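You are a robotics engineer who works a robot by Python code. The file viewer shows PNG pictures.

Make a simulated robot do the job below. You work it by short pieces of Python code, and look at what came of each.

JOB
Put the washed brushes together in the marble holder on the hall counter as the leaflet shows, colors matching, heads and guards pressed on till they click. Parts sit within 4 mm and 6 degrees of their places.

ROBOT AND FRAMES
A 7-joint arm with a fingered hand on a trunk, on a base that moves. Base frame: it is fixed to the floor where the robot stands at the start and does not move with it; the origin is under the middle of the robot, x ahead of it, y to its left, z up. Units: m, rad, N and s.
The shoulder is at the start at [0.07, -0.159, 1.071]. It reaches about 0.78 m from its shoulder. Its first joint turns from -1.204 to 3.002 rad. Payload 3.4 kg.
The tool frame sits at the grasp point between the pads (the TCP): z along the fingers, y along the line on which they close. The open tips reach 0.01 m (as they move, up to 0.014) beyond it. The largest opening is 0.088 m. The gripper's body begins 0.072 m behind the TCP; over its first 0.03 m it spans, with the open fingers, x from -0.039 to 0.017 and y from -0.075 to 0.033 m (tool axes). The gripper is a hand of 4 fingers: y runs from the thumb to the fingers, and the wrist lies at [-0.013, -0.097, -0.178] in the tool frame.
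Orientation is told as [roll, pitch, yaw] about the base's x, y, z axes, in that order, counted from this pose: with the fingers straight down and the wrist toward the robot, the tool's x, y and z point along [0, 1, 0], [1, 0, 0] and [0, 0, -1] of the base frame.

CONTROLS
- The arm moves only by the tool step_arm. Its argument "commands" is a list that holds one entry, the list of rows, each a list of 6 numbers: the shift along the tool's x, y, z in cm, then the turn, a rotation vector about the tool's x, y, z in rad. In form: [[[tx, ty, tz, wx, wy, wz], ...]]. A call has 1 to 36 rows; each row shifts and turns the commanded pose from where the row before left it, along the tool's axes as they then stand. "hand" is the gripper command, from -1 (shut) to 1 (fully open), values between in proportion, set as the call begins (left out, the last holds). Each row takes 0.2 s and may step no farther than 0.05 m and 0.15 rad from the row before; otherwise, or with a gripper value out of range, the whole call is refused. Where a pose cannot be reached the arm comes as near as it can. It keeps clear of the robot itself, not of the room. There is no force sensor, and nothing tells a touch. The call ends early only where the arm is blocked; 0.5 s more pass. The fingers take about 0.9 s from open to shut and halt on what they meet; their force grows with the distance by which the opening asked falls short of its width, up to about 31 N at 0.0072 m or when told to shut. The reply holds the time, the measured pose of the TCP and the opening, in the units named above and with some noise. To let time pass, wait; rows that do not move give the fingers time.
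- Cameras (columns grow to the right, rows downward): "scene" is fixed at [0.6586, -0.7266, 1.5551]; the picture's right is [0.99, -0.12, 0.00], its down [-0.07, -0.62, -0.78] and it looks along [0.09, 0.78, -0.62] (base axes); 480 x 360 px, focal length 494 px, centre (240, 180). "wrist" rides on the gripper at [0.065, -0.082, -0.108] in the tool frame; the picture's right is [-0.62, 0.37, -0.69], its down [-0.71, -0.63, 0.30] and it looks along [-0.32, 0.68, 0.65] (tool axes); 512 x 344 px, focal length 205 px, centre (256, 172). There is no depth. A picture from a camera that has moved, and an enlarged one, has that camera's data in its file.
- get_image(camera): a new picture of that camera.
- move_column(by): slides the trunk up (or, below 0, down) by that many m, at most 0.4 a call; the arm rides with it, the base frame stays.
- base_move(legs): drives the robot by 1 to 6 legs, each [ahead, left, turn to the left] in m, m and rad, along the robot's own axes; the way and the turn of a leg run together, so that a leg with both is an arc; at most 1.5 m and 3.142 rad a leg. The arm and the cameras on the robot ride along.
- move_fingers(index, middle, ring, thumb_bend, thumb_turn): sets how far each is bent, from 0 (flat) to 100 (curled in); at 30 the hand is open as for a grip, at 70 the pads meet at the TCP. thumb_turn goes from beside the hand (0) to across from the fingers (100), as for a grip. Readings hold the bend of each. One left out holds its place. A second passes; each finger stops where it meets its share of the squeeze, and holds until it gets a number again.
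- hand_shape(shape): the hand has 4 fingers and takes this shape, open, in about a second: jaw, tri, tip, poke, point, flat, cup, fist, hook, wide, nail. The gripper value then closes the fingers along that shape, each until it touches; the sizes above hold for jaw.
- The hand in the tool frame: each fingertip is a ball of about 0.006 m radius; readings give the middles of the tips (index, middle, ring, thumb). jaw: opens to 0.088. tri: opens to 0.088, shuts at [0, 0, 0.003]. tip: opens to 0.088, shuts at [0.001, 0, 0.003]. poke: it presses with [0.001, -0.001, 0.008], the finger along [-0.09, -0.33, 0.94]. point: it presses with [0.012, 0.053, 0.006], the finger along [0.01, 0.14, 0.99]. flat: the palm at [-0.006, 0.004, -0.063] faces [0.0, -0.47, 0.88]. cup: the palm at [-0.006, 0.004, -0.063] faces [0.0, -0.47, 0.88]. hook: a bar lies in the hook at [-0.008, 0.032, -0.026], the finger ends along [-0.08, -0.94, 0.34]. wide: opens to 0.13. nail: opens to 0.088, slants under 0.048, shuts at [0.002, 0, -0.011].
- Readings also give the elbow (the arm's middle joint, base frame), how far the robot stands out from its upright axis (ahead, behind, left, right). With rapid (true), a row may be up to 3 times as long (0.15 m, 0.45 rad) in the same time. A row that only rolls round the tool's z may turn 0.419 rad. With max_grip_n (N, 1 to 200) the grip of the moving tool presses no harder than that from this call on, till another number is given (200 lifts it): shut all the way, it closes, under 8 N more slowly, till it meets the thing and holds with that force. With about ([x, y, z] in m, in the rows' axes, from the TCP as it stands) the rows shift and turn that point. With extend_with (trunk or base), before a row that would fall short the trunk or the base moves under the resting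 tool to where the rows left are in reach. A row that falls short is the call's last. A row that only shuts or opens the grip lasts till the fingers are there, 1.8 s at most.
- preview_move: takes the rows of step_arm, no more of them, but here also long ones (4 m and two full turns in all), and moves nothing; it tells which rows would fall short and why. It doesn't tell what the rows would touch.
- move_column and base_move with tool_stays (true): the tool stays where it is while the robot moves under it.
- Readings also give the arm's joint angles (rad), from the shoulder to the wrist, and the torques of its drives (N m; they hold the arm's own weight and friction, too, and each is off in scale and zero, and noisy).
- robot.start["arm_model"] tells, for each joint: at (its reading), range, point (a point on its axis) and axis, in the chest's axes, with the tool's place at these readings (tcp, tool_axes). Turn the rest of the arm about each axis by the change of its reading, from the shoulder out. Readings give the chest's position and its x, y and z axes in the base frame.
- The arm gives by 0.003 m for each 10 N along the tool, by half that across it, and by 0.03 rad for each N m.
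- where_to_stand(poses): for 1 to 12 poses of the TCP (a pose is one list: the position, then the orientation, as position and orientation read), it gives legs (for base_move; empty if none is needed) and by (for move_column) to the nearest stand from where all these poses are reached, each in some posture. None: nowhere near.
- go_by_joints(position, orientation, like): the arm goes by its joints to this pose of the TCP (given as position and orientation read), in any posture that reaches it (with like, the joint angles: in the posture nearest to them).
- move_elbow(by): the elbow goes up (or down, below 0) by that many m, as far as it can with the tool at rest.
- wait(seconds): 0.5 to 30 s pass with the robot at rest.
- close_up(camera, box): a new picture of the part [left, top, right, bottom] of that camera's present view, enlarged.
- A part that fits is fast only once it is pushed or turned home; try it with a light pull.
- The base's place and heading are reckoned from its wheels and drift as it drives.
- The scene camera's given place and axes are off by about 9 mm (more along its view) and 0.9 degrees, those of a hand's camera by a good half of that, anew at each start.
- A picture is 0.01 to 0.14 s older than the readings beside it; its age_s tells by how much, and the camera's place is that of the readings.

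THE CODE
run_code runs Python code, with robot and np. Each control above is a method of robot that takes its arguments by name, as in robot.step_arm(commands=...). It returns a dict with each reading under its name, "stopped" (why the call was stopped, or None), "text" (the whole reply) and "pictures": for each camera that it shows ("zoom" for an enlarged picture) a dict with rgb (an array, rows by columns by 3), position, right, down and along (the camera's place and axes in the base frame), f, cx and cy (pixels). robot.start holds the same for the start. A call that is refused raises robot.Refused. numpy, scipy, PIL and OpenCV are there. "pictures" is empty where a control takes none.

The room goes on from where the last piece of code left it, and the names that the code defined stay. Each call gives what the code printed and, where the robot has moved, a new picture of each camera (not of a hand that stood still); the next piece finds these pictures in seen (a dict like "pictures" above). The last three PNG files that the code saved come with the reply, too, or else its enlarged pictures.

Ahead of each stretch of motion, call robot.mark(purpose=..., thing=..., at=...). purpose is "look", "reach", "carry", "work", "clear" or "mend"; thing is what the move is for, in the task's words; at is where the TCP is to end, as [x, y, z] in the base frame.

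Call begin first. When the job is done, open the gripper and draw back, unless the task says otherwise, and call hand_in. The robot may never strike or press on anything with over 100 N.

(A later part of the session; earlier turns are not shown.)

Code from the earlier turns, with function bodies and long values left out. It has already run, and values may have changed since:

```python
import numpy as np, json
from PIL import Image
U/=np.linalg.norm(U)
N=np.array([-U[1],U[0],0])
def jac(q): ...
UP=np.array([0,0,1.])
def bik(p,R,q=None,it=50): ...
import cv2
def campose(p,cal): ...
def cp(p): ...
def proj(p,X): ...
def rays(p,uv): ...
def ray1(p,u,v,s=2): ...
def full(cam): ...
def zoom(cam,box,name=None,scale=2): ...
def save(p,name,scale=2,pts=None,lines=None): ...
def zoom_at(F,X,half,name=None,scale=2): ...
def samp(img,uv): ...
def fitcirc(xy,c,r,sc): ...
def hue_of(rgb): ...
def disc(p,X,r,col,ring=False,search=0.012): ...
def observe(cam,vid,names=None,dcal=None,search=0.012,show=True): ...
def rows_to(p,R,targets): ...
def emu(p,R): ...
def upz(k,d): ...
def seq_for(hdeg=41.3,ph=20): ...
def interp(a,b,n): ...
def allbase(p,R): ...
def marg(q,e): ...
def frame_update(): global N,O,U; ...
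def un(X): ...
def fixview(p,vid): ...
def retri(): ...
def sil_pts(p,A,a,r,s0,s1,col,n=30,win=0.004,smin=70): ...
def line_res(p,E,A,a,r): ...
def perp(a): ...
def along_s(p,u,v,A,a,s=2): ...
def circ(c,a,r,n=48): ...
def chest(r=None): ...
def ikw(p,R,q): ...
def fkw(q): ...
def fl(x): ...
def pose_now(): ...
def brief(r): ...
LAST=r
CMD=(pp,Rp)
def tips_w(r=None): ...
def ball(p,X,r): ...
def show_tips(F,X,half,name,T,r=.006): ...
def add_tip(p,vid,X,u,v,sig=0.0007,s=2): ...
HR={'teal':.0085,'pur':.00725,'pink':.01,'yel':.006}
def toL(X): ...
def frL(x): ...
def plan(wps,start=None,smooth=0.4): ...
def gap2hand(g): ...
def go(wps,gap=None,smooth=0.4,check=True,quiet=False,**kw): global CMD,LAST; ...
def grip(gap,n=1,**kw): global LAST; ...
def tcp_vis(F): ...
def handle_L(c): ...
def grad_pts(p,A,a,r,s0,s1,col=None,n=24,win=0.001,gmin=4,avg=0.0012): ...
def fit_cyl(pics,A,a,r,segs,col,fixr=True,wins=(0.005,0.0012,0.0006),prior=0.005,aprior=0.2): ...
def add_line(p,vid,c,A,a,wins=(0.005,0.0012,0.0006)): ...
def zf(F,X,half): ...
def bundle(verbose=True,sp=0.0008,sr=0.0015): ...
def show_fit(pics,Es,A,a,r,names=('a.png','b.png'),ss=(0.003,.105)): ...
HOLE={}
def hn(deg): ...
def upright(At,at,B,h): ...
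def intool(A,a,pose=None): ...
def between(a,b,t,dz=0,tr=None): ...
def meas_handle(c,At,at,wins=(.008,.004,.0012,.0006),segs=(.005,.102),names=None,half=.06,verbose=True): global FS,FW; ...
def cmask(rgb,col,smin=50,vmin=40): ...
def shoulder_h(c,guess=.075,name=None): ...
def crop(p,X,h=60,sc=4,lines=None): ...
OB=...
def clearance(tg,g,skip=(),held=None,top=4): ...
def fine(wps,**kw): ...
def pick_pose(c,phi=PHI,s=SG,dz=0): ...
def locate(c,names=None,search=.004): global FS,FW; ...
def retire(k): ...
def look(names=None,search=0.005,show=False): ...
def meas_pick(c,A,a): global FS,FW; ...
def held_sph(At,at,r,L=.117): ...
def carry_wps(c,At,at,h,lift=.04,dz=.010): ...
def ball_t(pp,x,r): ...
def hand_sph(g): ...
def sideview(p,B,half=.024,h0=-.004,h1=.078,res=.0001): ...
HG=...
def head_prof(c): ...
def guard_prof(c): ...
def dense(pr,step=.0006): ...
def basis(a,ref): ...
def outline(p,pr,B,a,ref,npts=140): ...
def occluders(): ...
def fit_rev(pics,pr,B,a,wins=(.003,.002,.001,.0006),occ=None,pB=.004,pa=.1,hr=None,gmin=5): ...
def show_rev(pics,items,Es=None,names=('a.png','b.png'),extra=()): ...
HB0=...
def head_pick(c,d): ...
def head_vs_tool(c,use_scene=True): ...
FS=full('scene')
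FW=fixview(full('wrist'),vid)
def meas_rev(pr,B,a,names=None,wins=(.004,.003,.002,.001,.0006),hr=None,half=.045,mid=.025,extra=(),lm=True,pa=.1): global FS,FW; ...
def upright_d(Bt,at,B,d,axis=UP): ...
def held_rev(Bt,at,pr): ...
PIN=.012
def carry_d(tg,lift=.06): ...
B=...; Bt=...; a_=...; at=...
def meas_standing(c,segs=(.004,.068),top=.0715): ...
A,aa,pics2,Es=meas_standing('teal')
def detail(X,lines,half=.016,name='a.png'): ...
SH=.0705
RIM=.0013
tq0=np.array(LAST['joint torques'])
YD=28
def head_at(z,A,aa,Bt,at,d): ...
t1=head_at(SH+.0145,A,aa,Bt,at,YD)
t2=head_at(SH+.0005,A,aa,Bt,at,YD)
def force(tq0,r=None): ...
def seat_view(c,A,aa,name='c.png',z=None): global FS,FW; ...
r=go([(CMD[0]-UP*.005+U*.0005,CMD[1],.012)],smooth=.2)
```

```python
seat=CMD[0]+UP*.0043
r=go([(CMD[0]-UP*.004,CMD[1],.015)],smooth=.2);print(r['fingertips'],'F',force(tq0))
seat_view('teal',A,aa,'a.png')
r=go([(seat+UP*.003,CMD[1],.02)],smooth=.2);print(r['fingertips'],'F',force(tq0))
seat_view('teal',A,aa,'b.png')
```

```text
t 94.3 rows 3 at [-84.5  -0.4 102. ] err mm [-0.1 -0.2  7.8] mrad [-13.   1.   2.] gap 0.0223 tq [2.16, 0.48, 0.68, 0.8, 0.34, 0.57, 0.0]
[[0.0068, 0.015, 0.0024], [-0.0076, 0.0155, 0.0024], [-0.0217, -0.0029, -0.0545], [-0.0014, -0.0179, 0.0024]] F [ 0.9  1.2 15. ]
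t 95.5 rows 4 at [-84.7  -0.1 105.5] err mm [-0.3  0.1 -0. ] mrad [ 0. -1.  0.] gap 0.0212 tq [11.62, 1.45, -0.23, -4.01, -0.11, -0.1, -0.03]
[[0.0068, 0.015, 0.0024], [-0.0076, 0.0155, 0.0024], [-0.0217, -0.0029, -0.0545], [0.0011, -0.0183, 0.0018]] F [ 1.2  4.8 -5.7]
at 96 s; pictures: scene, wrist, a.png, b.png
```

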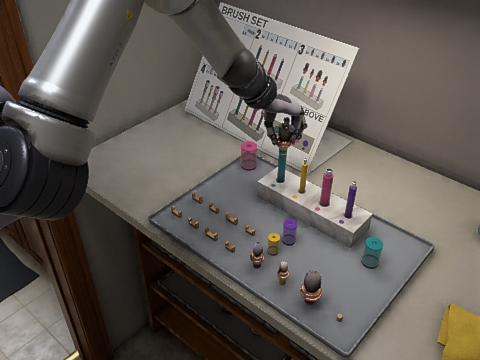

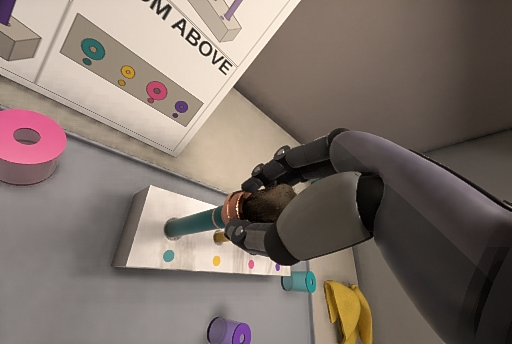

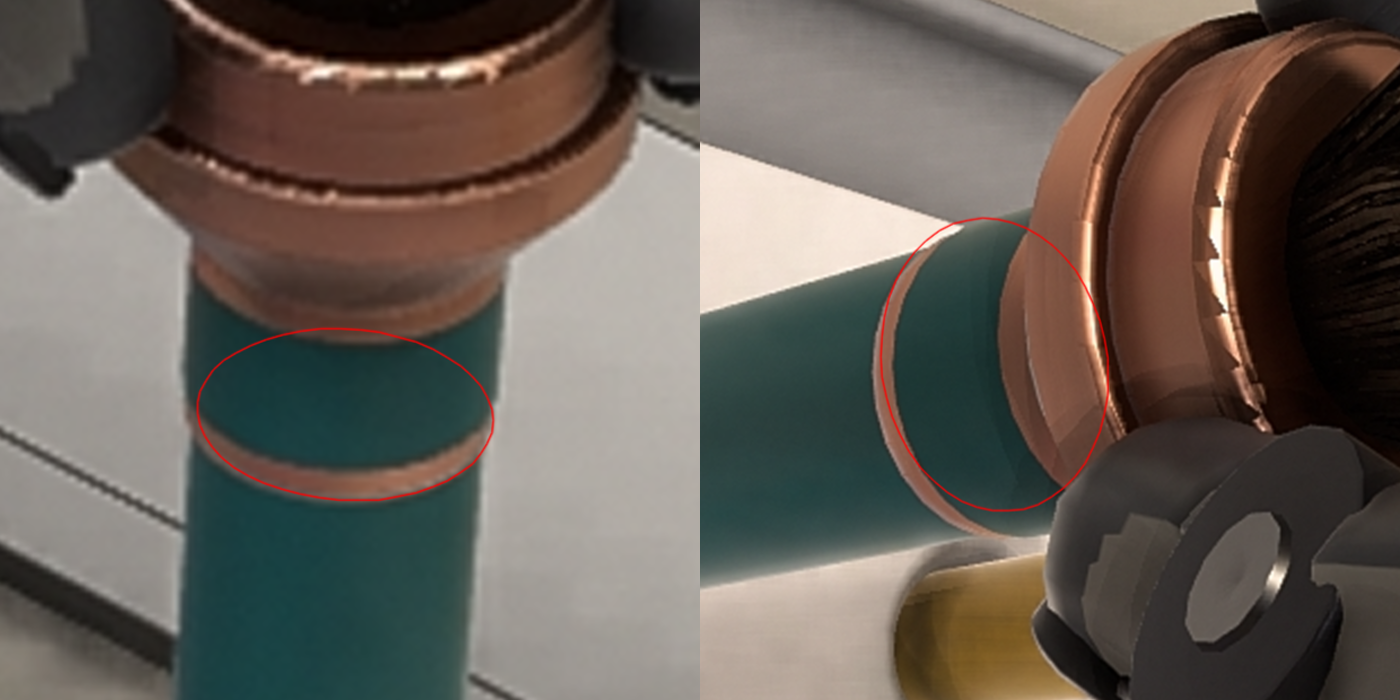

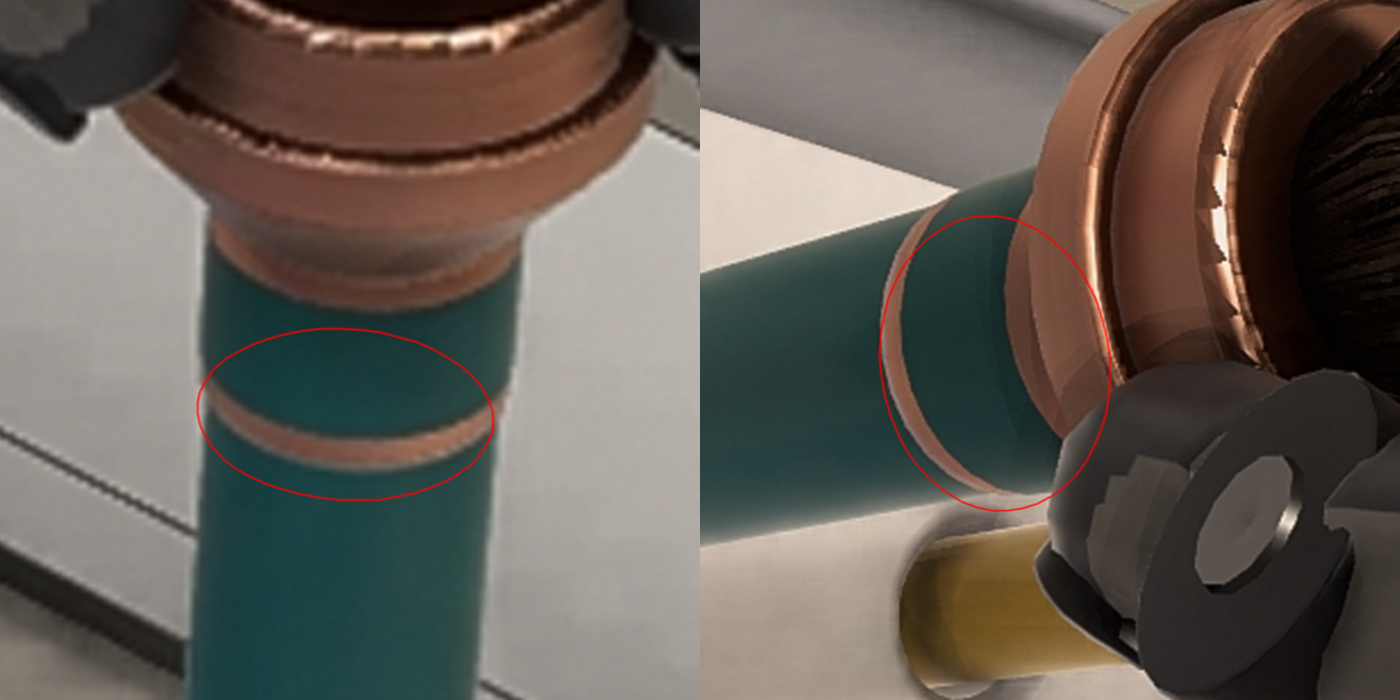

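```python
r=go([(seat-UP*.001,CMD[1],.02)],smooth=.2);print('F',force(tq0))
OB['st_teal']=(*HOLE['teal'][:2],.0155,SH+.031);OB['sb_teal']=(*HOLE['teal'][:2],.012,SH+.067)
for c in['yel','pink','pur']:OB['st_'+c]=(*HOLE[c][:2],HR[c],.083)
HGZ=.0312
def leave_to(pre,up=.055,hi=None):
    u=(CMD[0]+UP*up,CMD[1]);m=between(u,pre,.35);m=(m[0]*[1,1,0]+UP*(u[0][2]-.005),m[1]);m2=between(u,pre,.92);m2=(m2[0]*[1,1,0]+UP*(pre[0][2]+.025),m2[1])
    return [(*u,.1),(*m,.18),(*m2,.18),(*pre,.09)]
pk=head_pick('yel',35);pre=(pk[0]+UP*.058,pk[1]);wps=leave_to(pre)
clearance(fine(wps),.041,top=5);clearance([pk],.031,top=4,skip=['hd_yel'])
robot.mark(purpose='clear',thing='teal head',at=fl(wps[0][0]))
r=grip(.041)
robot.mark(purpose='reach',thing='yellow head',at=fl(pk[0]))
r=go(wps);print(r['joint angles'])
vid=look();bundle(False);FS=full('scene');FW=fixview(full('wrist'),vid)
rel=head_vs_tool('yel');print('read',(frL(HB0['yel'])-pose_now()[0])@np.c_[U,N,UP]*1000,'cmd',(frL(HB0['yel'])-CMD[0])@np.c_[U,N,UP]*1000)
```

```text
t 96.5 rows 2 at [-84.7  -1.1 102.3] err mm [-0.3 -0.9  0.8] mrad [-5.  1.  2.] gap 0.0215 tq [9.25, 0.73, 0.08, -2.67, 0.01, 0.08, -0.02]
F [ 1.4  4.4 -0.8]
clear: sb_teal 1(row 0,s7), st_teal 4(row 0,s2), hd_pink 22(row 41,s1), hd_yel 26(row 41,s2), st_yel 34(row 0,s1) of 42
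clear: hd_pink 6(row 0,s6), tray 22(row 0,s0), hd_pur 26(row 0,s4), g_yel 54(row 0,s14) of 1
t 97.8 gap 0.0404 bend [51.0, 51.0, 96.0, 52.0, 100.0] tips [[0.0069, 0.026, 0.0041], [-0.0068, 0.0268, 0.0032], [-0.0215, -0.0062, -0.0476], [0.0009, -0.0274, 0.0026]] None
t 101.1 rows 14 at [  69.2 -192.7   47.1] err mm [-1.2 -1.5 -0.1] mrad [-1.  1.  4.] gap 0.0404 tq [6.32, -4.62, 2.54, -1.54, -0.08, -0.36, -0.04]
[2.712, 0.648, -0.304, 2.419, -2.616, -0.698, 2.471]
w22 dot_yel off mm [-1.13 -0.49] r 5.35 in 0.74
w22 dot_pink off mm [-1.56 -0.04] r 5.41 in 1.00
w22 dot_pur off mm [-1.97  0.42] r 5.39 in 1.00
w22 g_teal off mm [-2.58  1.2 ] r 15.75 in 1.00
w22 g_pur off mm [-0.89  0.37] r 13.36 in 1.00
w22 g_yel off mm [-0.46  0.64] r 10.91 in 1.00
head [  70.1806 -190.7641  -42.5318] [-0.0008 -0.0043  1.    ] [(95, 140), (105, 140)] tool [  68.5872 -193.4792   46.5299] rel [  1.6   2.7 -89.1]
read [  1.0469   1.5554 -89.1354] cmd [ -0.1461   0.0498 -89.2698]
at 101 s; pictures: scene, wrist, a.png, b.png
```

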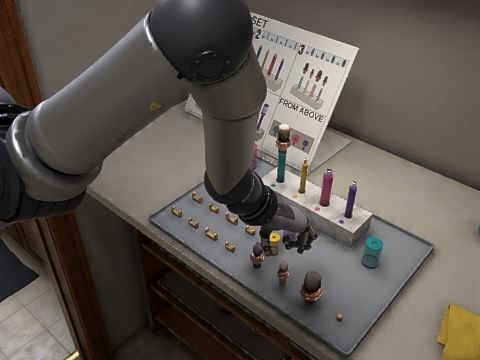

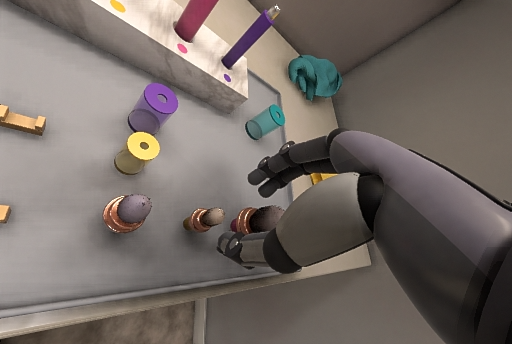

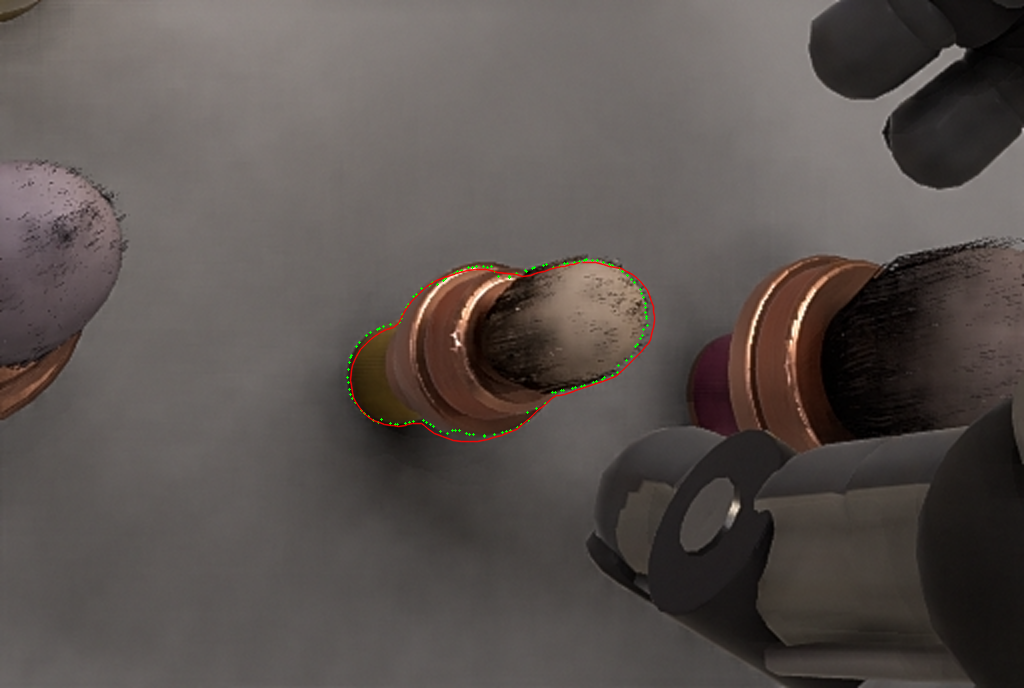

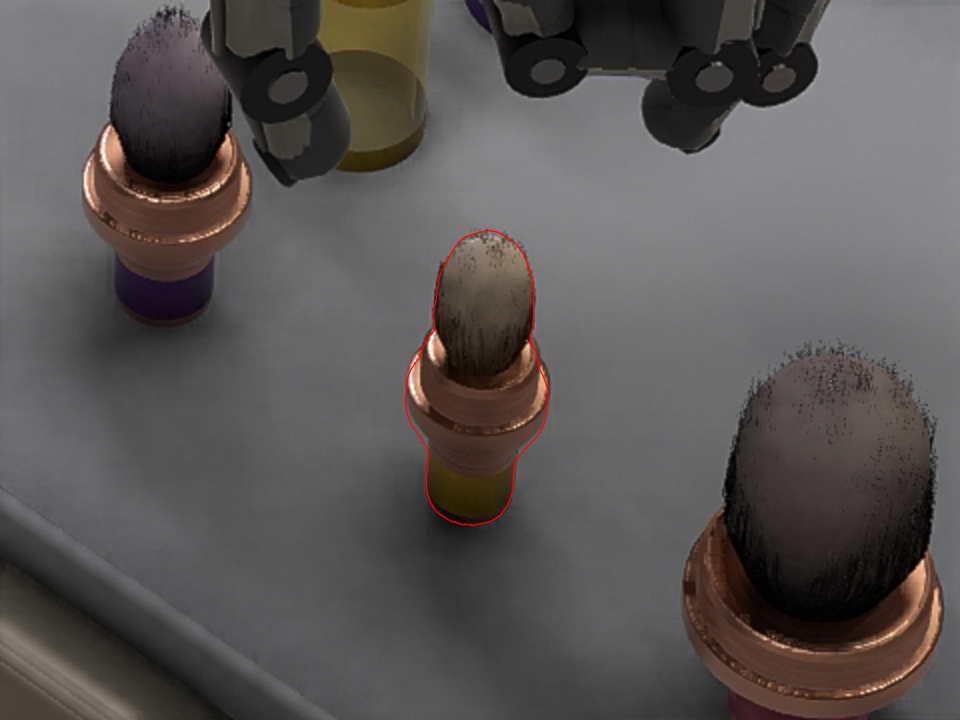

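```python
HGZ=.0308
p1=CMD[0]+U*.0012+N*.002
r=go([(p1-UP*.008,CMD[1],.03),(p1-UP*(.089-HGZ),CMD[1],.07)],gap=.031);print(r['fingertips'])
vid=look(names=['g_teal','g_pur','g_yel','dot_pur']);bundle(False);FS=full('scene');FW=fixview(full('wrist'),vid)
rel=head_vs_tool('yel');rt=CMD[1].T@rel;print('in tool',rt*1000)
if np.hypot(*rt[:2])<.0016 and abs(rt[2]-HGZ)<.0018:
    r=grip(0,max_grip_n=8)
    B,a_,Bt,at,pics=meas_rev(head_prof('yel'),frL(HB0['yel']),UP.copy(),names=['g_teal','g_pur','g_yel'])
```

```text
t 102.9 rows 7 at [  70.7 -189.1  -11.1] err mm [-1.   0.1 -0.1] mrad [-1.  1.  4.] gap 0.0318 tq [5.77, -4.37, 3.27, -1.02, -0.27, -0.34, 0.03]
[[0.0066, 0.0223, 0.0025], [-0.007, 0.0214, 0.0035], [-0.0203, -0.006, -0.0459], [-0.0002, -0.0225, 0.0021]]
w23 g_teal off mm [-1.32  0.79] r 15.81 in 1.00
w23 g_pur off mm [-0.42  0.33] r 13.43 in 1.00
w23 g_yel off mm [-0.21  0.49] r 10.96 in 1.00
w23 dot_pur off mm [-0.89  0.4 ] r 5.40 in 1.00
head [  70.1675 -190.6997  -42.5779] [ 0.0006 -0.0021  1.    ] [(94, 134), (100, 139)] tool [  69.7636 -190.1336  -11.6394] rel [  0.4  -0.6 -30.9]
in tool [-0.6555 -0.232  30.9384]
t 104.4 gap 0.0141 bend [66.0, 65.0, 96.0, 62.0, 100.0] tips [[0.0082, 0.0106, 0.0023], [-0.007, 0.011, 0.003], [-0.0214, -0.0065, -0.047], [0.0001, -0.0155, 0.0034]] None
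w24 g_teal off mm [-0.96  0.46] r 15.85 in 1.00
w24 g_pur off mm [-0.5   0.29] r 13.48 in 1.00
w24 g_yel off mm [-0.43  0.32] r 11.00 in 1.00
base [  69.52 -191.21  -42.16] lean [ 0.13 -0.31] [(55, 78), (67, 94)] in tool [ 0.78 -2.94 31.25] [-0.005 -0.003 -1.   ]
at 104 s; pictures: scene, wrist, a.png, b.png
```

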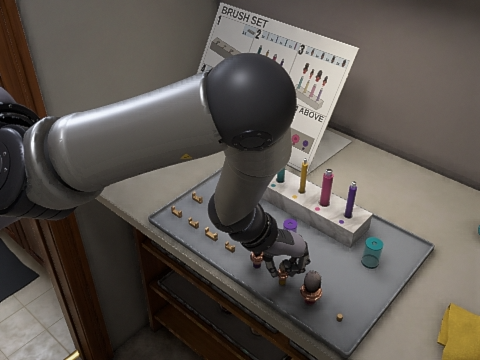

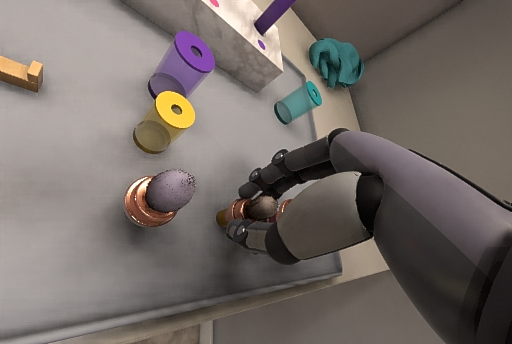

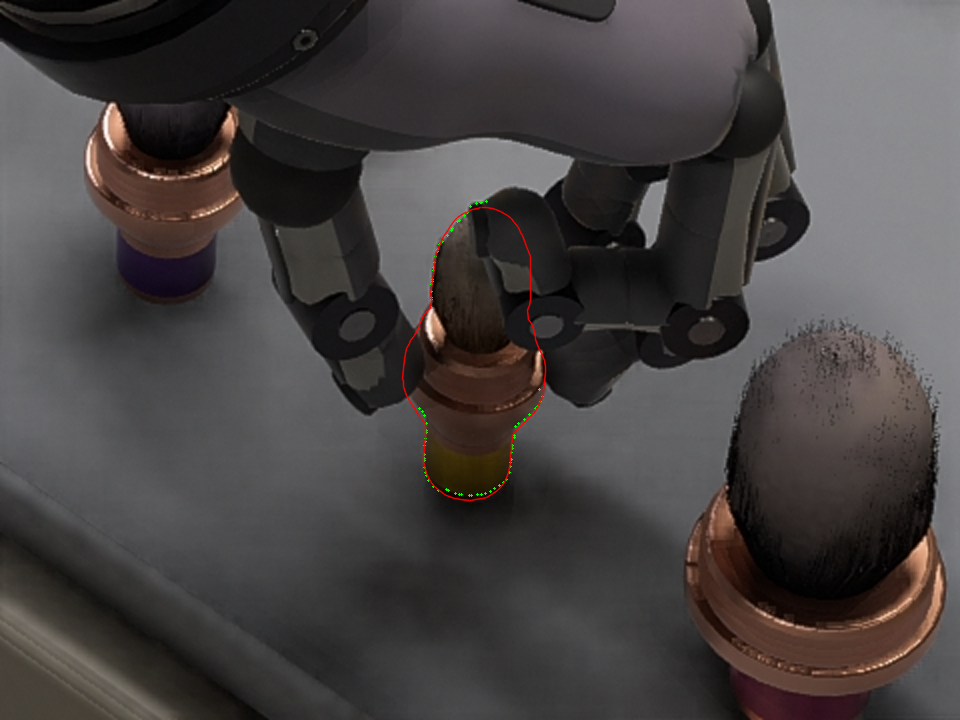

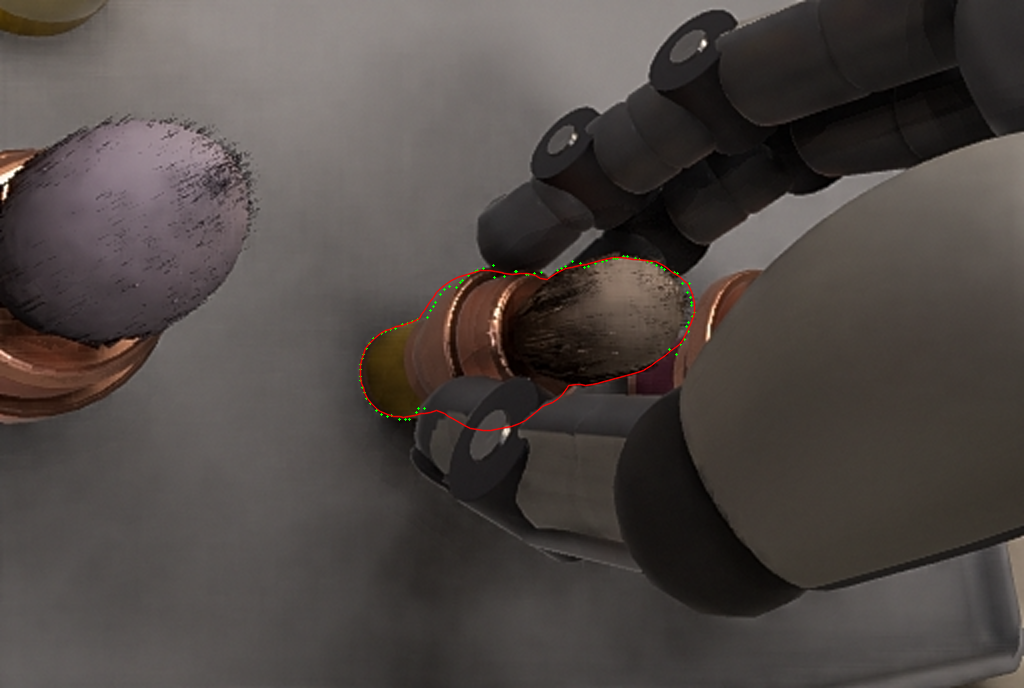

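```python
OB.pop('hd_yel');Bt=np.array([0,-.0012,.031]);c='yel';YD=28
tg=upright_d(Bt,at,frL(HOLE[c])+UP*(SH+PIN+.008),YD);wps=carry_d(tg)
m=clearance(fine(wps)[6:],.016,held=held_rev(Bt,at,head_prof(c)),top=5,skip=['st_yel'])
assert m>.004
robot.mark(purpose='carry',thing='yellow head',at=fl(tg[0]-UP*.02))
r=go(wps);print(r['fingertips'],r['joint angles'])
B,a_,Bt,at,pics=meas_rev(head_prof(c),tg[0]+tg[1]@Bt,UP.copy(),mid=.015,half=.05,extra=[circ(frL(HOLE[c])+UP*SH,UP,HR[c])])
A,aa,pics2,Es=meas_standing(c)
detail(A+aa*.085,[circ(A+aa*SH,aa,HR[c]-.0001),circ(A+aa*.081,aa,.0032),circ(B,a_,HG[c]['s']-.0002)],half=.018,name='c.png')
```

```text
clear: hd_pink 9(row 0,s6), tray 26(row 0,s21), sb_teal 30(row 35,s3), hd_pur 31(row 0,s3), st_teal 32(row 35,s22) of 36
t 107.8 rows 14 at [-28.1   1.6 121.7] err mm [-0.4  0.4  0.2] mrad [3. 1. 5.] gap 0.012 tq [10.34, -1.38, 1.18, -4.12, -0.23, 0.1, 0.03]
[[0.007, 0.009, 0.0032], [-0.007, 0.011, 0.003], [-0.0213, -0.0043, -0.0538], [0.0001, -0.0135, 0.0025]] [2.459, 0.178, 0.089, 1.758, -1.407, -0.424, 1.628]
w25 dot_teal off mm [-1.03 -0.33] r 5.48 in 1.00
w25 dot_yel off mm [-1.18 -0.31] r 5.46 in 1.00
w25 dot_pink off mm [-1.29 -0.33] r 5.47 in 1.00
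w25 dot_pur off mm [-1.41 -0.32] r 5.46 in 1.00
w25 g_teal off mm [-1.58 -0.38] r 15.95 in 1.00
base [-30.18   0.29  88.74] lean [4.87 0.05] [(64, 88), (67, 84)] in tool [ 1.85 -1.95 32.7 ] [-0.08   0.038 -0.996]
yel foot [0.36 0.27 0.  ] at shoulder: [ 0.33  0.46 71.5 ] r 5.98 [(20, 19, 48), (21, 23, 48)]
at 108 s; pictures: scene, wrist, a.png, b.png, c.png
```

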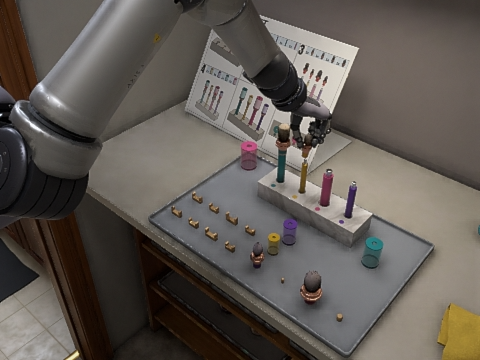

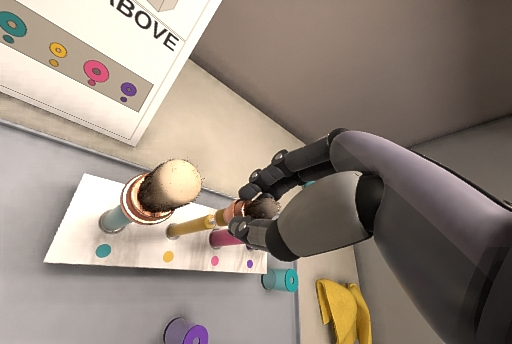

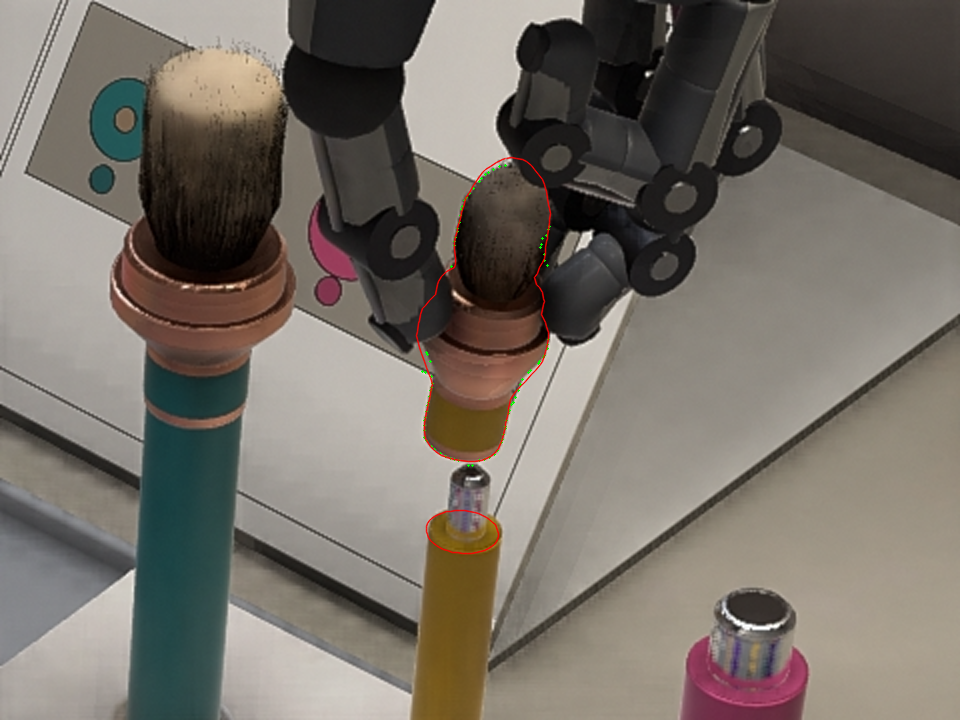

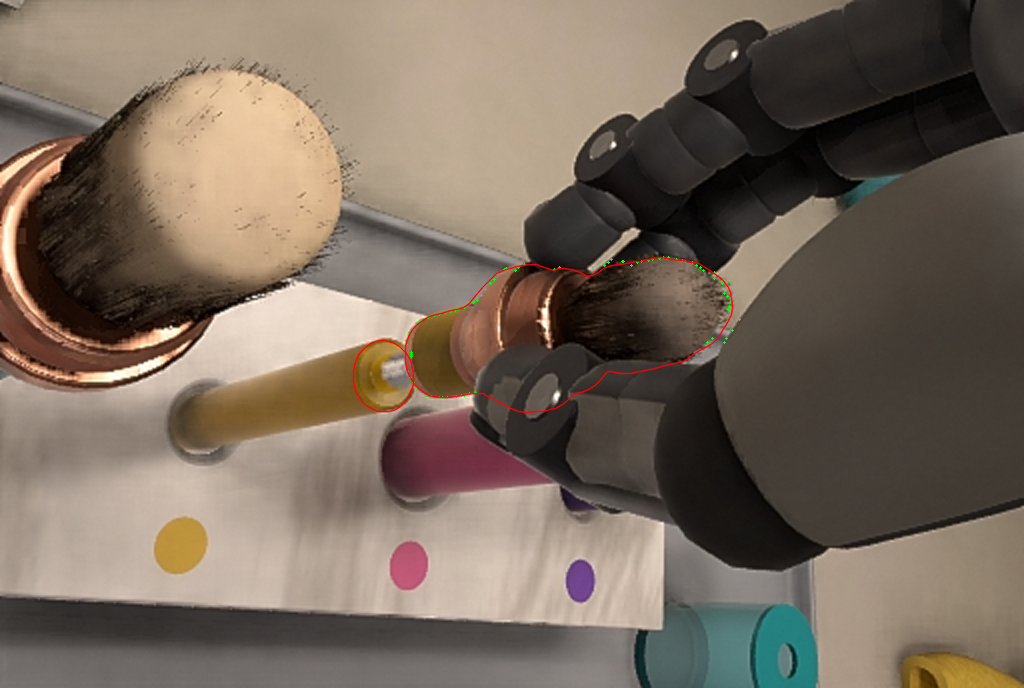

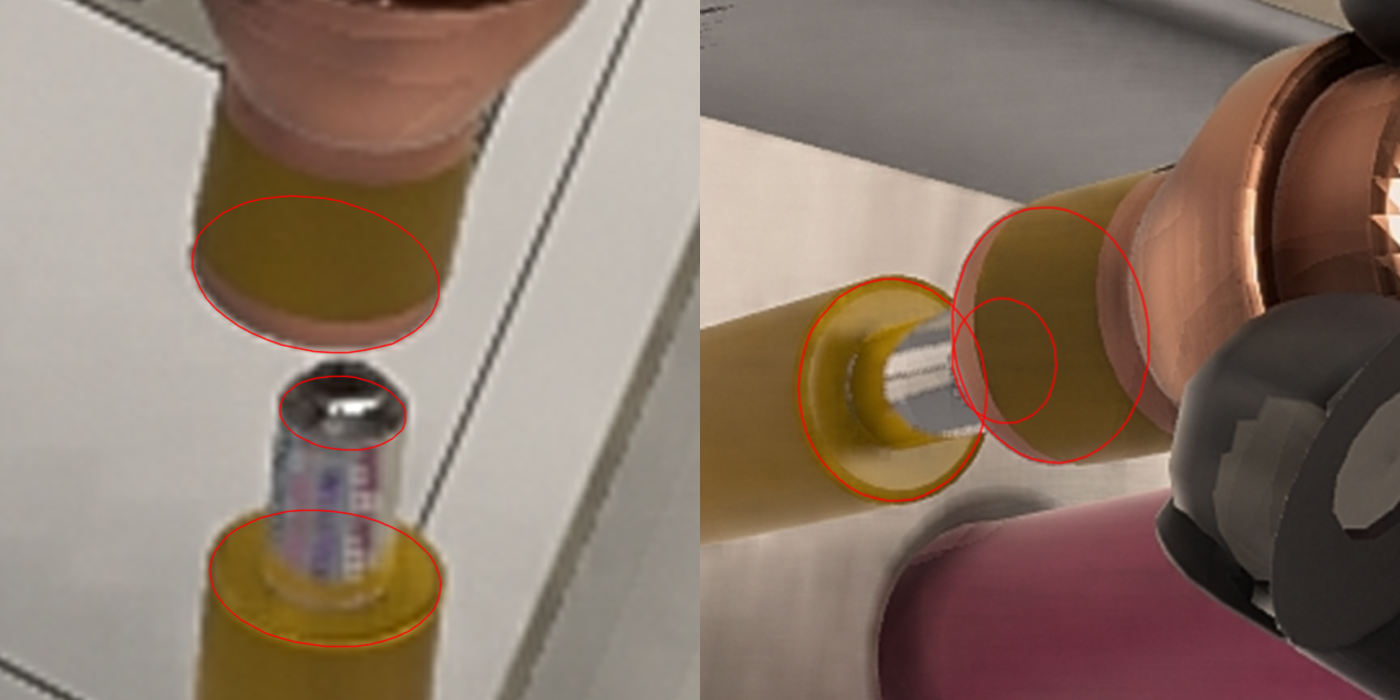

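```python
RIM=-.0002;tq0=np.array(LAST['joint torques'])
t1=head_at(SH+.0145,A,aa,Bt,at,YD);t2=head_at(SH+.0045,A,aa,Bt,at,YD)
r=go([(*t1,.012,.12),(*t2,.015)],smooth=.3);print(r['fingertips'],'F',force(tq0))
seat_view(c,A,aa)
```

```text
t 110.2 rows 9 at [-26.9   2.2 108.8] err mm [1.3 0.7 1.2] mrad [-1.  3.  5.] gap 0.0131 tq [8.91, -0.85, 0.46, -2.64, -0.09, 0.11, 0.02]
[[0.007, 0.009, 0.0032], [-0.0081, 0.011, 0.0031], [-0.0209, -0.0039, -0.0547], [0.0001, -0.0135, 0.0025]] F [-0.6  0.6  3.5]
at 110 s; pictures: scene, wrist, c.png
```

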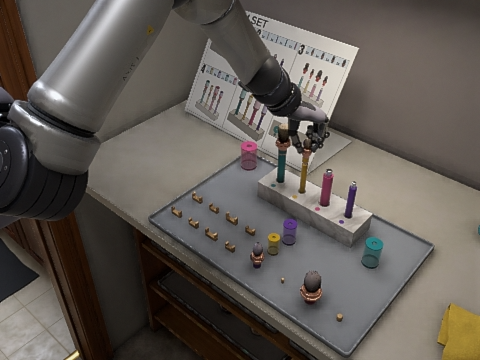

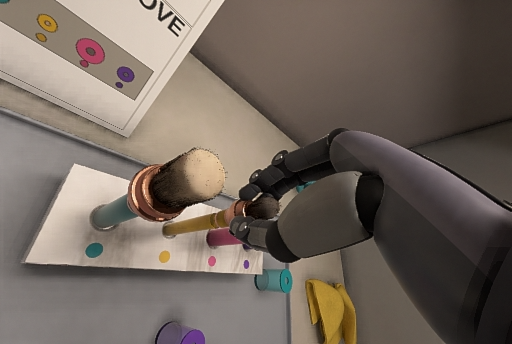

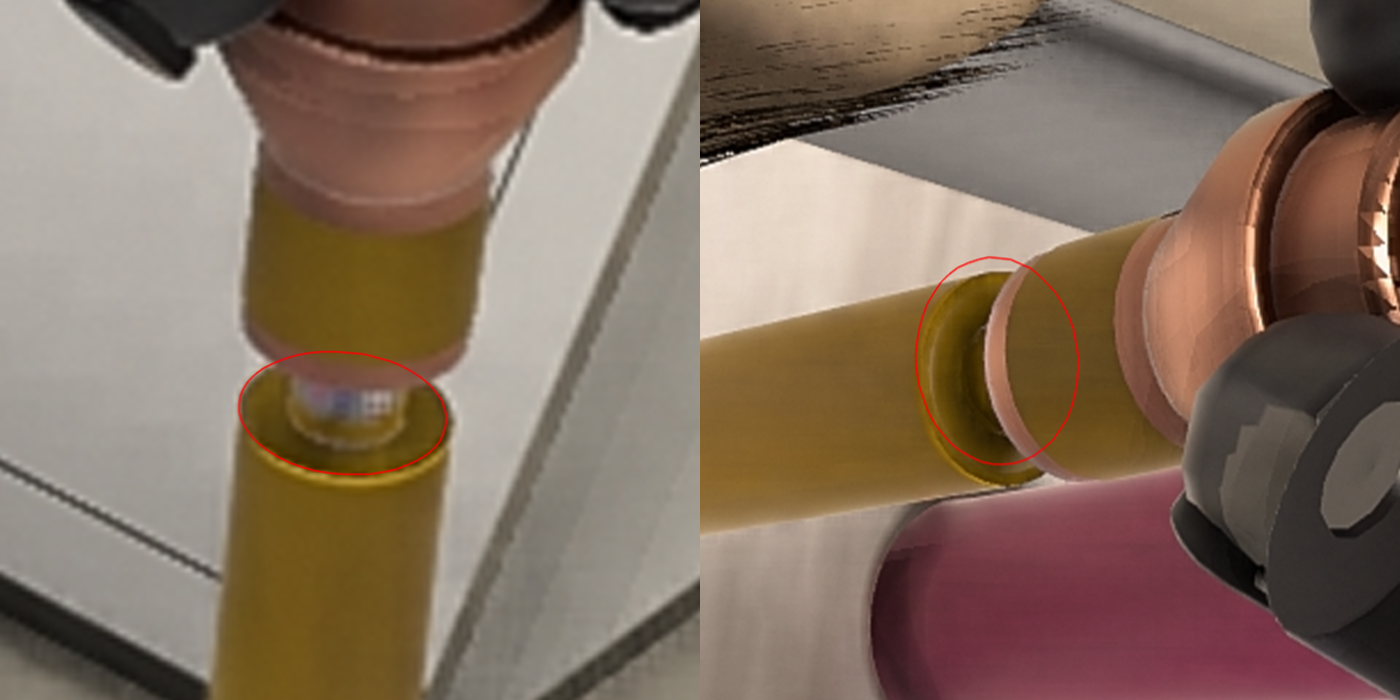

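```python
seat=CMD[0]-UP*.005
robot.mark(purpose='work',thing='yellow head',at=fl(seat))
r=go([(seat-UP*.0065-U*.0004,CMD[1],.013)],smooth=.2);print(r['fingertips'],'F',force(tq0))
seat_view(c,A,aa,'a.png')
```

```text
t 111.7 rows 6 at [-28.3   1.1 102.4] err mm [ 0.3 -0.3  6.3] mrad [-7.  1.  4.] gap 0.0137 tq [4.54, -0.39, 0.51, -0.7, 0.22, 0.38, -0.01]
[[0.007, 0.009, 0.0032], [-0.0086, 0.0102, 0.0026], [-0.0209, -0.0039, -0.0547], [0.0001, -0.0135, 0.0025]] F [-1.  -0.7 12.5]
at 112 s; pictures: scene, wrist, a.png
```

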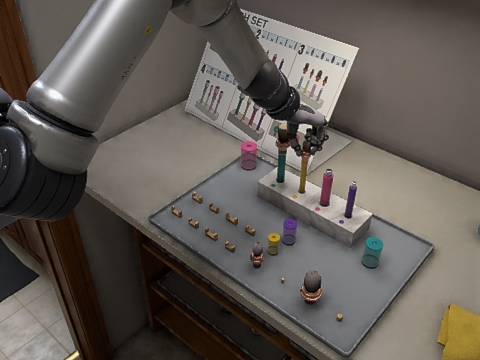

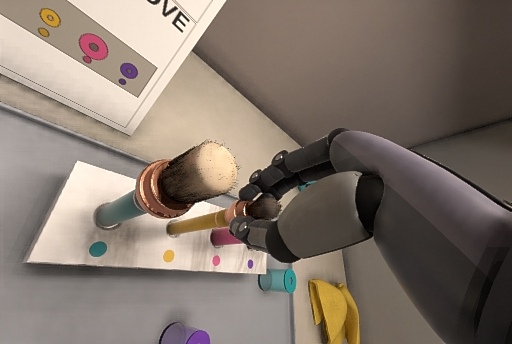

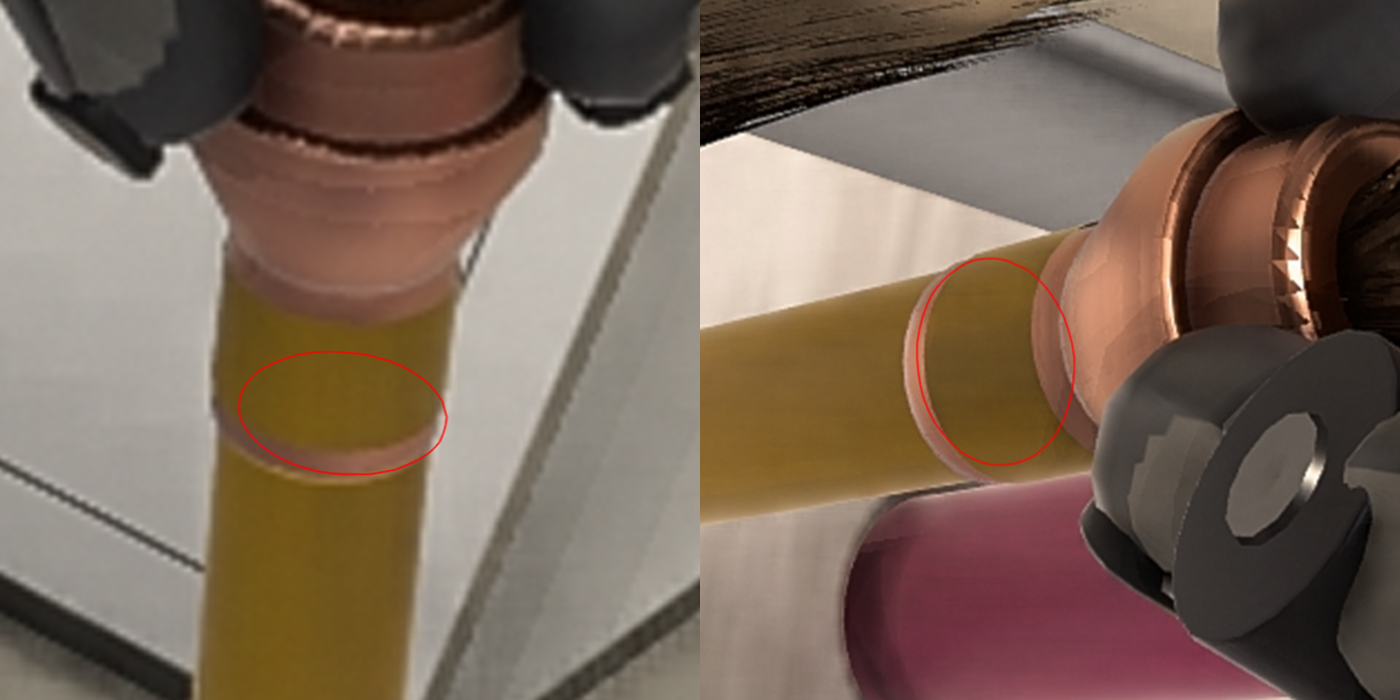

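```python
r=go([(seat+UP*.003,CMD[1],.02)],smooth=.2);print(r['fingertips'],'F',force(tq0))
seat_view(c,A,aa,'b.png')
```

```text
t 112.8 rows 4 at [-28.5   1.9 104.6] err mm [-0.3  0.4 -1. ] mrad [2. 5. 4.] gap 0.0122 tq [11.64, -0.01, 0.87, -4.13, -0.07, -0.11, -0.04]
[[0.007, 0.009, 0.0032], [-0.0066, 0.0107, 0.0029], [-0.0209, -0.0039, -0.0547], [-0.0012, -0.0144, 0.0017]] F [-0.1  2.8 -3.2]
at 113 s; pictures: scene, wrist, b.png
```

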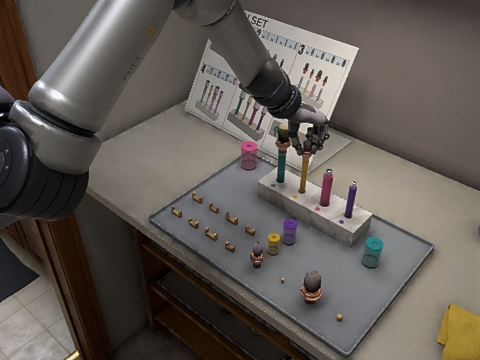

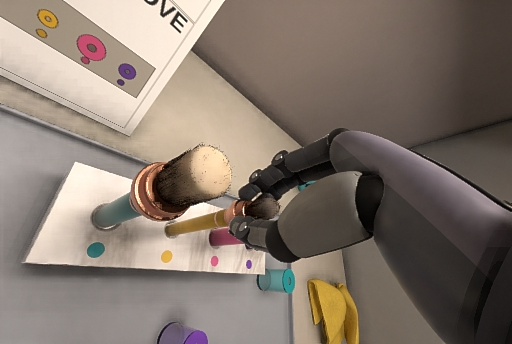

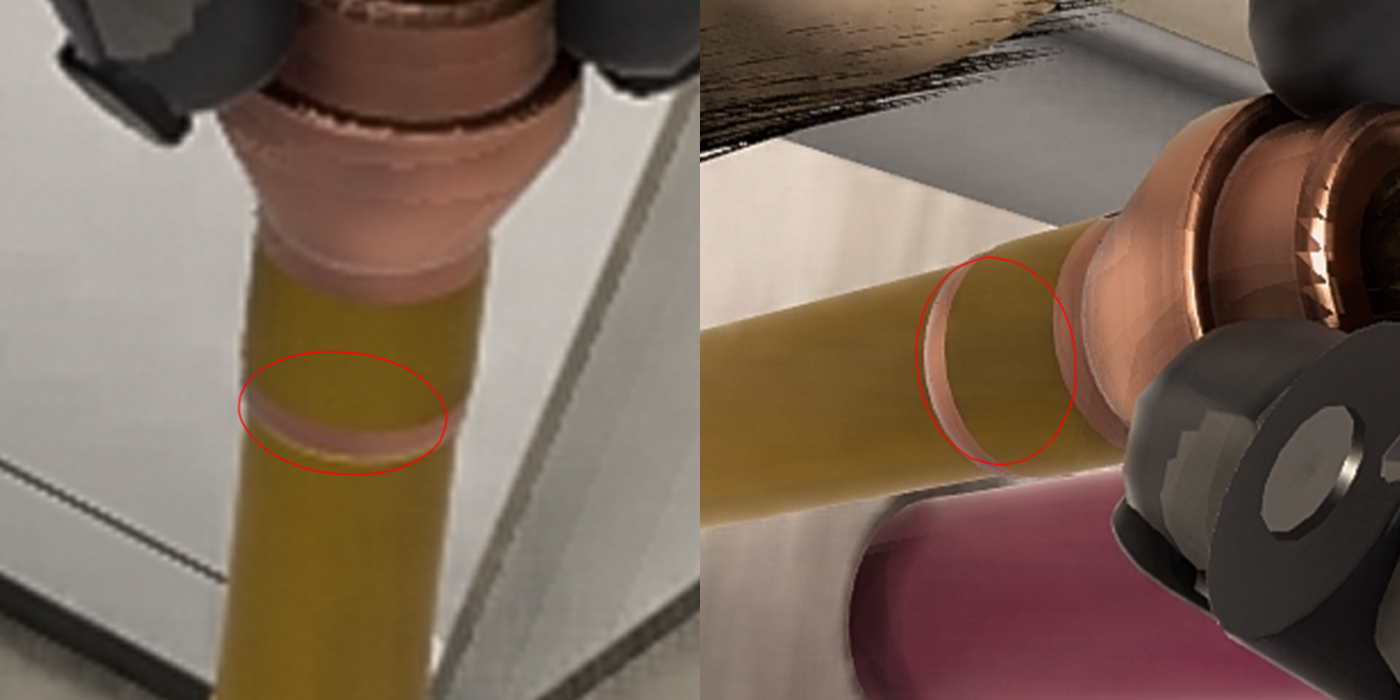

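```python
r=go([(seat-UP*.001,CMD[1],.02)],smooth=.2)
OB['st_yel']=(*HOLE['yel'][:2],.0105,SH+.031);OB['sb_yel']=(*HOLE['yel'][:2],.0075,SH+.057)
pk=head_pick('pink',35);pre=(pk[0]+UP*.064,pk[1]);wps=leave_to(pre,up=.048)
m=clearance(fine(wps),.032,top=5,skip=['st_yel','sb_yel']);assert m>.004
robot.mark(purpose='clear',thing='yellow head',at=fl(wps[0][0]))
r=grip(.032)
robot.mark(purpose='reach',thing='pink head',at=fl(pk[0]))
r=go(wps);print(r['joint angles'])
vid=look();bundle(False);FS=full('scene');FW=fixview(full('wrist'),vid)
rel=head_vs_tool('pink');print('read',(frL(HB0['pink'])-pose_now()[0])@np.c_[U,N,UP]*1000,'cmd',(frL(HB0['pink'])-CMD[0])@np.c_[U,N,UP]*1000)
```

```text
t 113.8 rows 2 at [-29.    2.5 102.3] err mm [-0.8  1.1  0.7] mrad [0. 5. 5.] gap 0.0121 tq [9.73, -0.5, 0.81, -2.72, 0.01, 0.02, -0.08]
clear: hd_pink 13(row 41,s2), sb_teal 23(row 0,s4), st_teal 26(row 0,s3), st_pink 32(row 0,s1), st_pur 72(row 21,s14) of 42
t 115.2 gap 0.0329 bend [56.0, 56.0, 96.0, 54.0, 100.0] tips [[0.0073, 0.0227, 0.0031], [-0.0067, 0.0222, 0.0032], [-0.0217, -0.0063, -0.0466], [-0.0002, -0.0238, 0.0022]] None
t 118.5 rows 14 at [ 130.3 -192.5   52.5] err mm [-0.3 -1.2 -0.3] mrad [-4. -2.  0.] gap 0.033 tq [4.74, -6.03, 2.46, -2.02, -0.22, -0.2, -0.06]
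[2.885, 0.785, -0.503, 2.297, -2.597, -0.569, 2.213]
w26 dot_pink off mm [-0.64 -0.92] r 5.41 in 0.83
w26 dot_pur off mm [-0.97 -0.52] r 5.41 in 1.00
w26 g_teal off mm [-1.42  0.12] r 15.80 in 1.00
w26 g_pur off mm [-0.1  -0.55] r 13.37 in 1.00
w26 g_yel off mm [ 0.25 -0.28] r 10.93 in 0.69
head [ 130.8728 -191.4189  -41.2081] [0.0094 0.0274 0.9996] [(101, 138), (109, 140)] tool [ 129.1029 -191.7481   51.9178] rel [  1.8   0.3 -93.1]
read [  0.2893   1.2736 -94.5382] cmd [ -0.0559   0.0298 -94.8336]
at 119 s; pictures: scene, wrist, a.png, b.png
```

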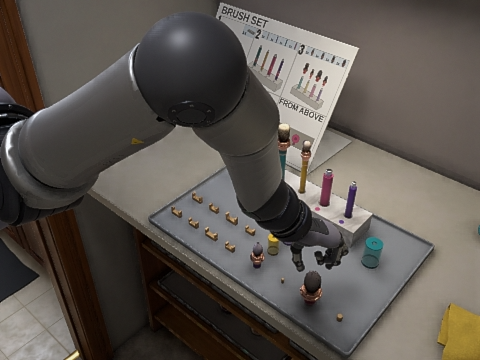

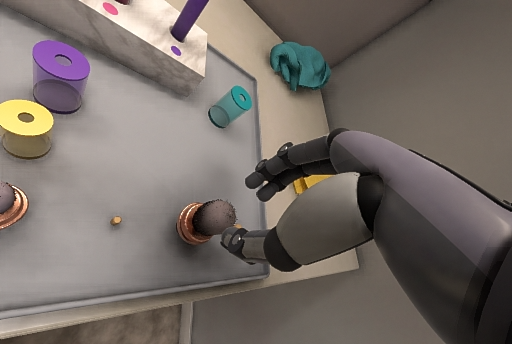

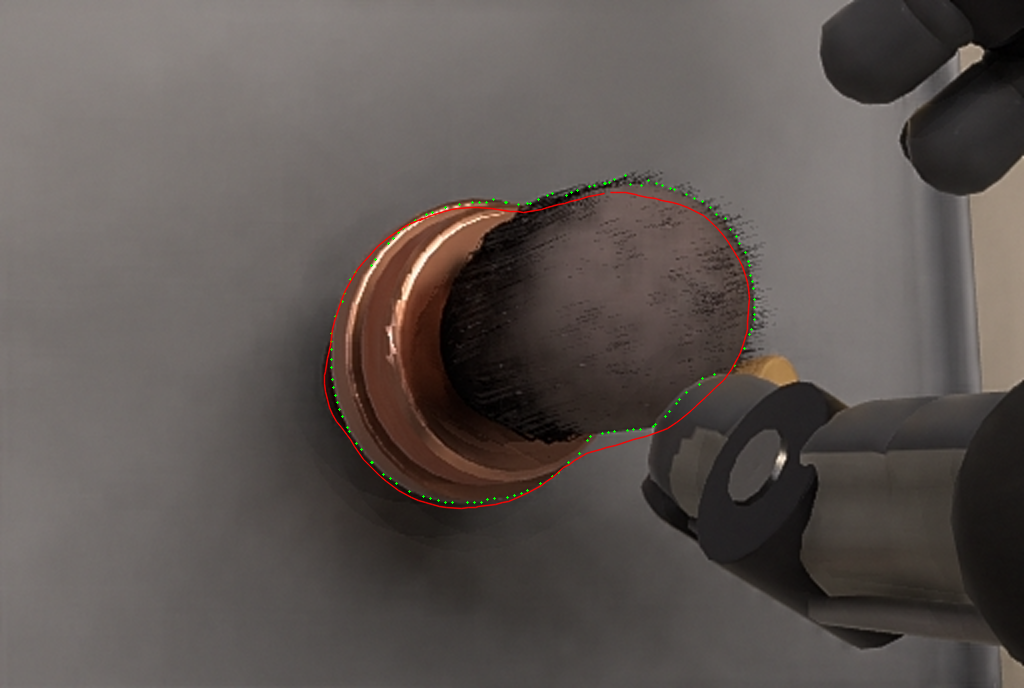

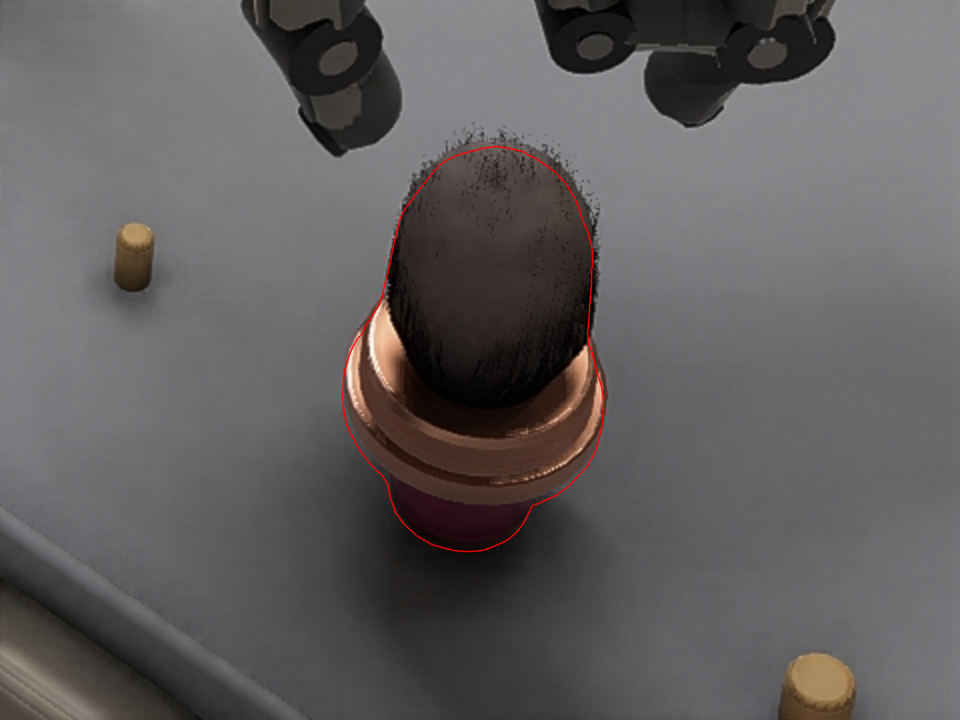

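```python
c='pink';HB0['pink']=np.array([.131,-.1908,-.042])
p1=CMD[0]+U*.0018+N*.001
r=go([(p1-UP*.008,CMD[1],.025),(p1-UP*.0632,CMD[1],.065)],gap=.049);print(r['fingertips'])
vid=look(names=['g_teal','g_pur','g_yel','dot_pur']);bundle(False);FS=full('scene');FW=fixview(full('wrist'),vid)
rel=head_vs_tool(c);rt=CMD[1].T@rel;print('in tool',rt*1000)
if np.hypot(*rt[:2])<.0018 and abs(rt[2]-HGZ)<.002:
    r=grip(0,max_grip_n=9)
    B,a_,Bt,at,pics=meas_rev(head_prof(c),frL(HB0[c]),UP.copy(),names=['g_teal','g_pur','g_yel'])
```

```text
t 120.6 rows 8 at [ 133.8 -190.8  -11.5] err mm [ 1.3 -0.4 -1.1] mrad [-4. -2.  0.] gap 0.0478 tq [4.78, -6.61, 3.68, -1.33, -0.27, -0.27, -0.03]
[[0.0076, 0.0304, 0.0028], [-0.007, 0.0303, 0.0027], [-0.0217, -0.0063, -0.0466], [0.0001, -0.0306, 0.002]]
w27 g_teal off mm [0.5  0.35] r 15.92 in 1.00
w27 g_yel not found 0.49
head [ 130.1943 -190.8881  -41.7843] [0.016  0.0102 0.9998] [(71, 122), (97, 140)] tool [ 131.4702 -191.0738  -11.3613] rel [ -1.3   0.2 -30.4]
in tool [ 1.1517 -0.5798 30.423 ]
t 122.1 gap 0.0293 bend [57.0, 58.0, 97.0, 56.0, 100.0] tips [[0.0071, 0.0203, 0.003], [-0.0068, 0.02, 0.0029], [-0.0205, -0.0054, -0.0491], [-0.0006, -0.0225, 0.0023]] None
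w28 g_teal off mm [1.35 0.29] r 15.99 in 1.00
w28 g_yel off mm [0.36 0.92] r 11.12 in 0.50
base [ 130.16 -190.06  -41.13] lean [0.67 0.07] [(51, 67), (58, 82)] in tool [ 2.03 -1.1  30.74] [-0.009  0.008 -1.   ]
at 122 s; pictures: scene, wrist, a.png, b.png
```

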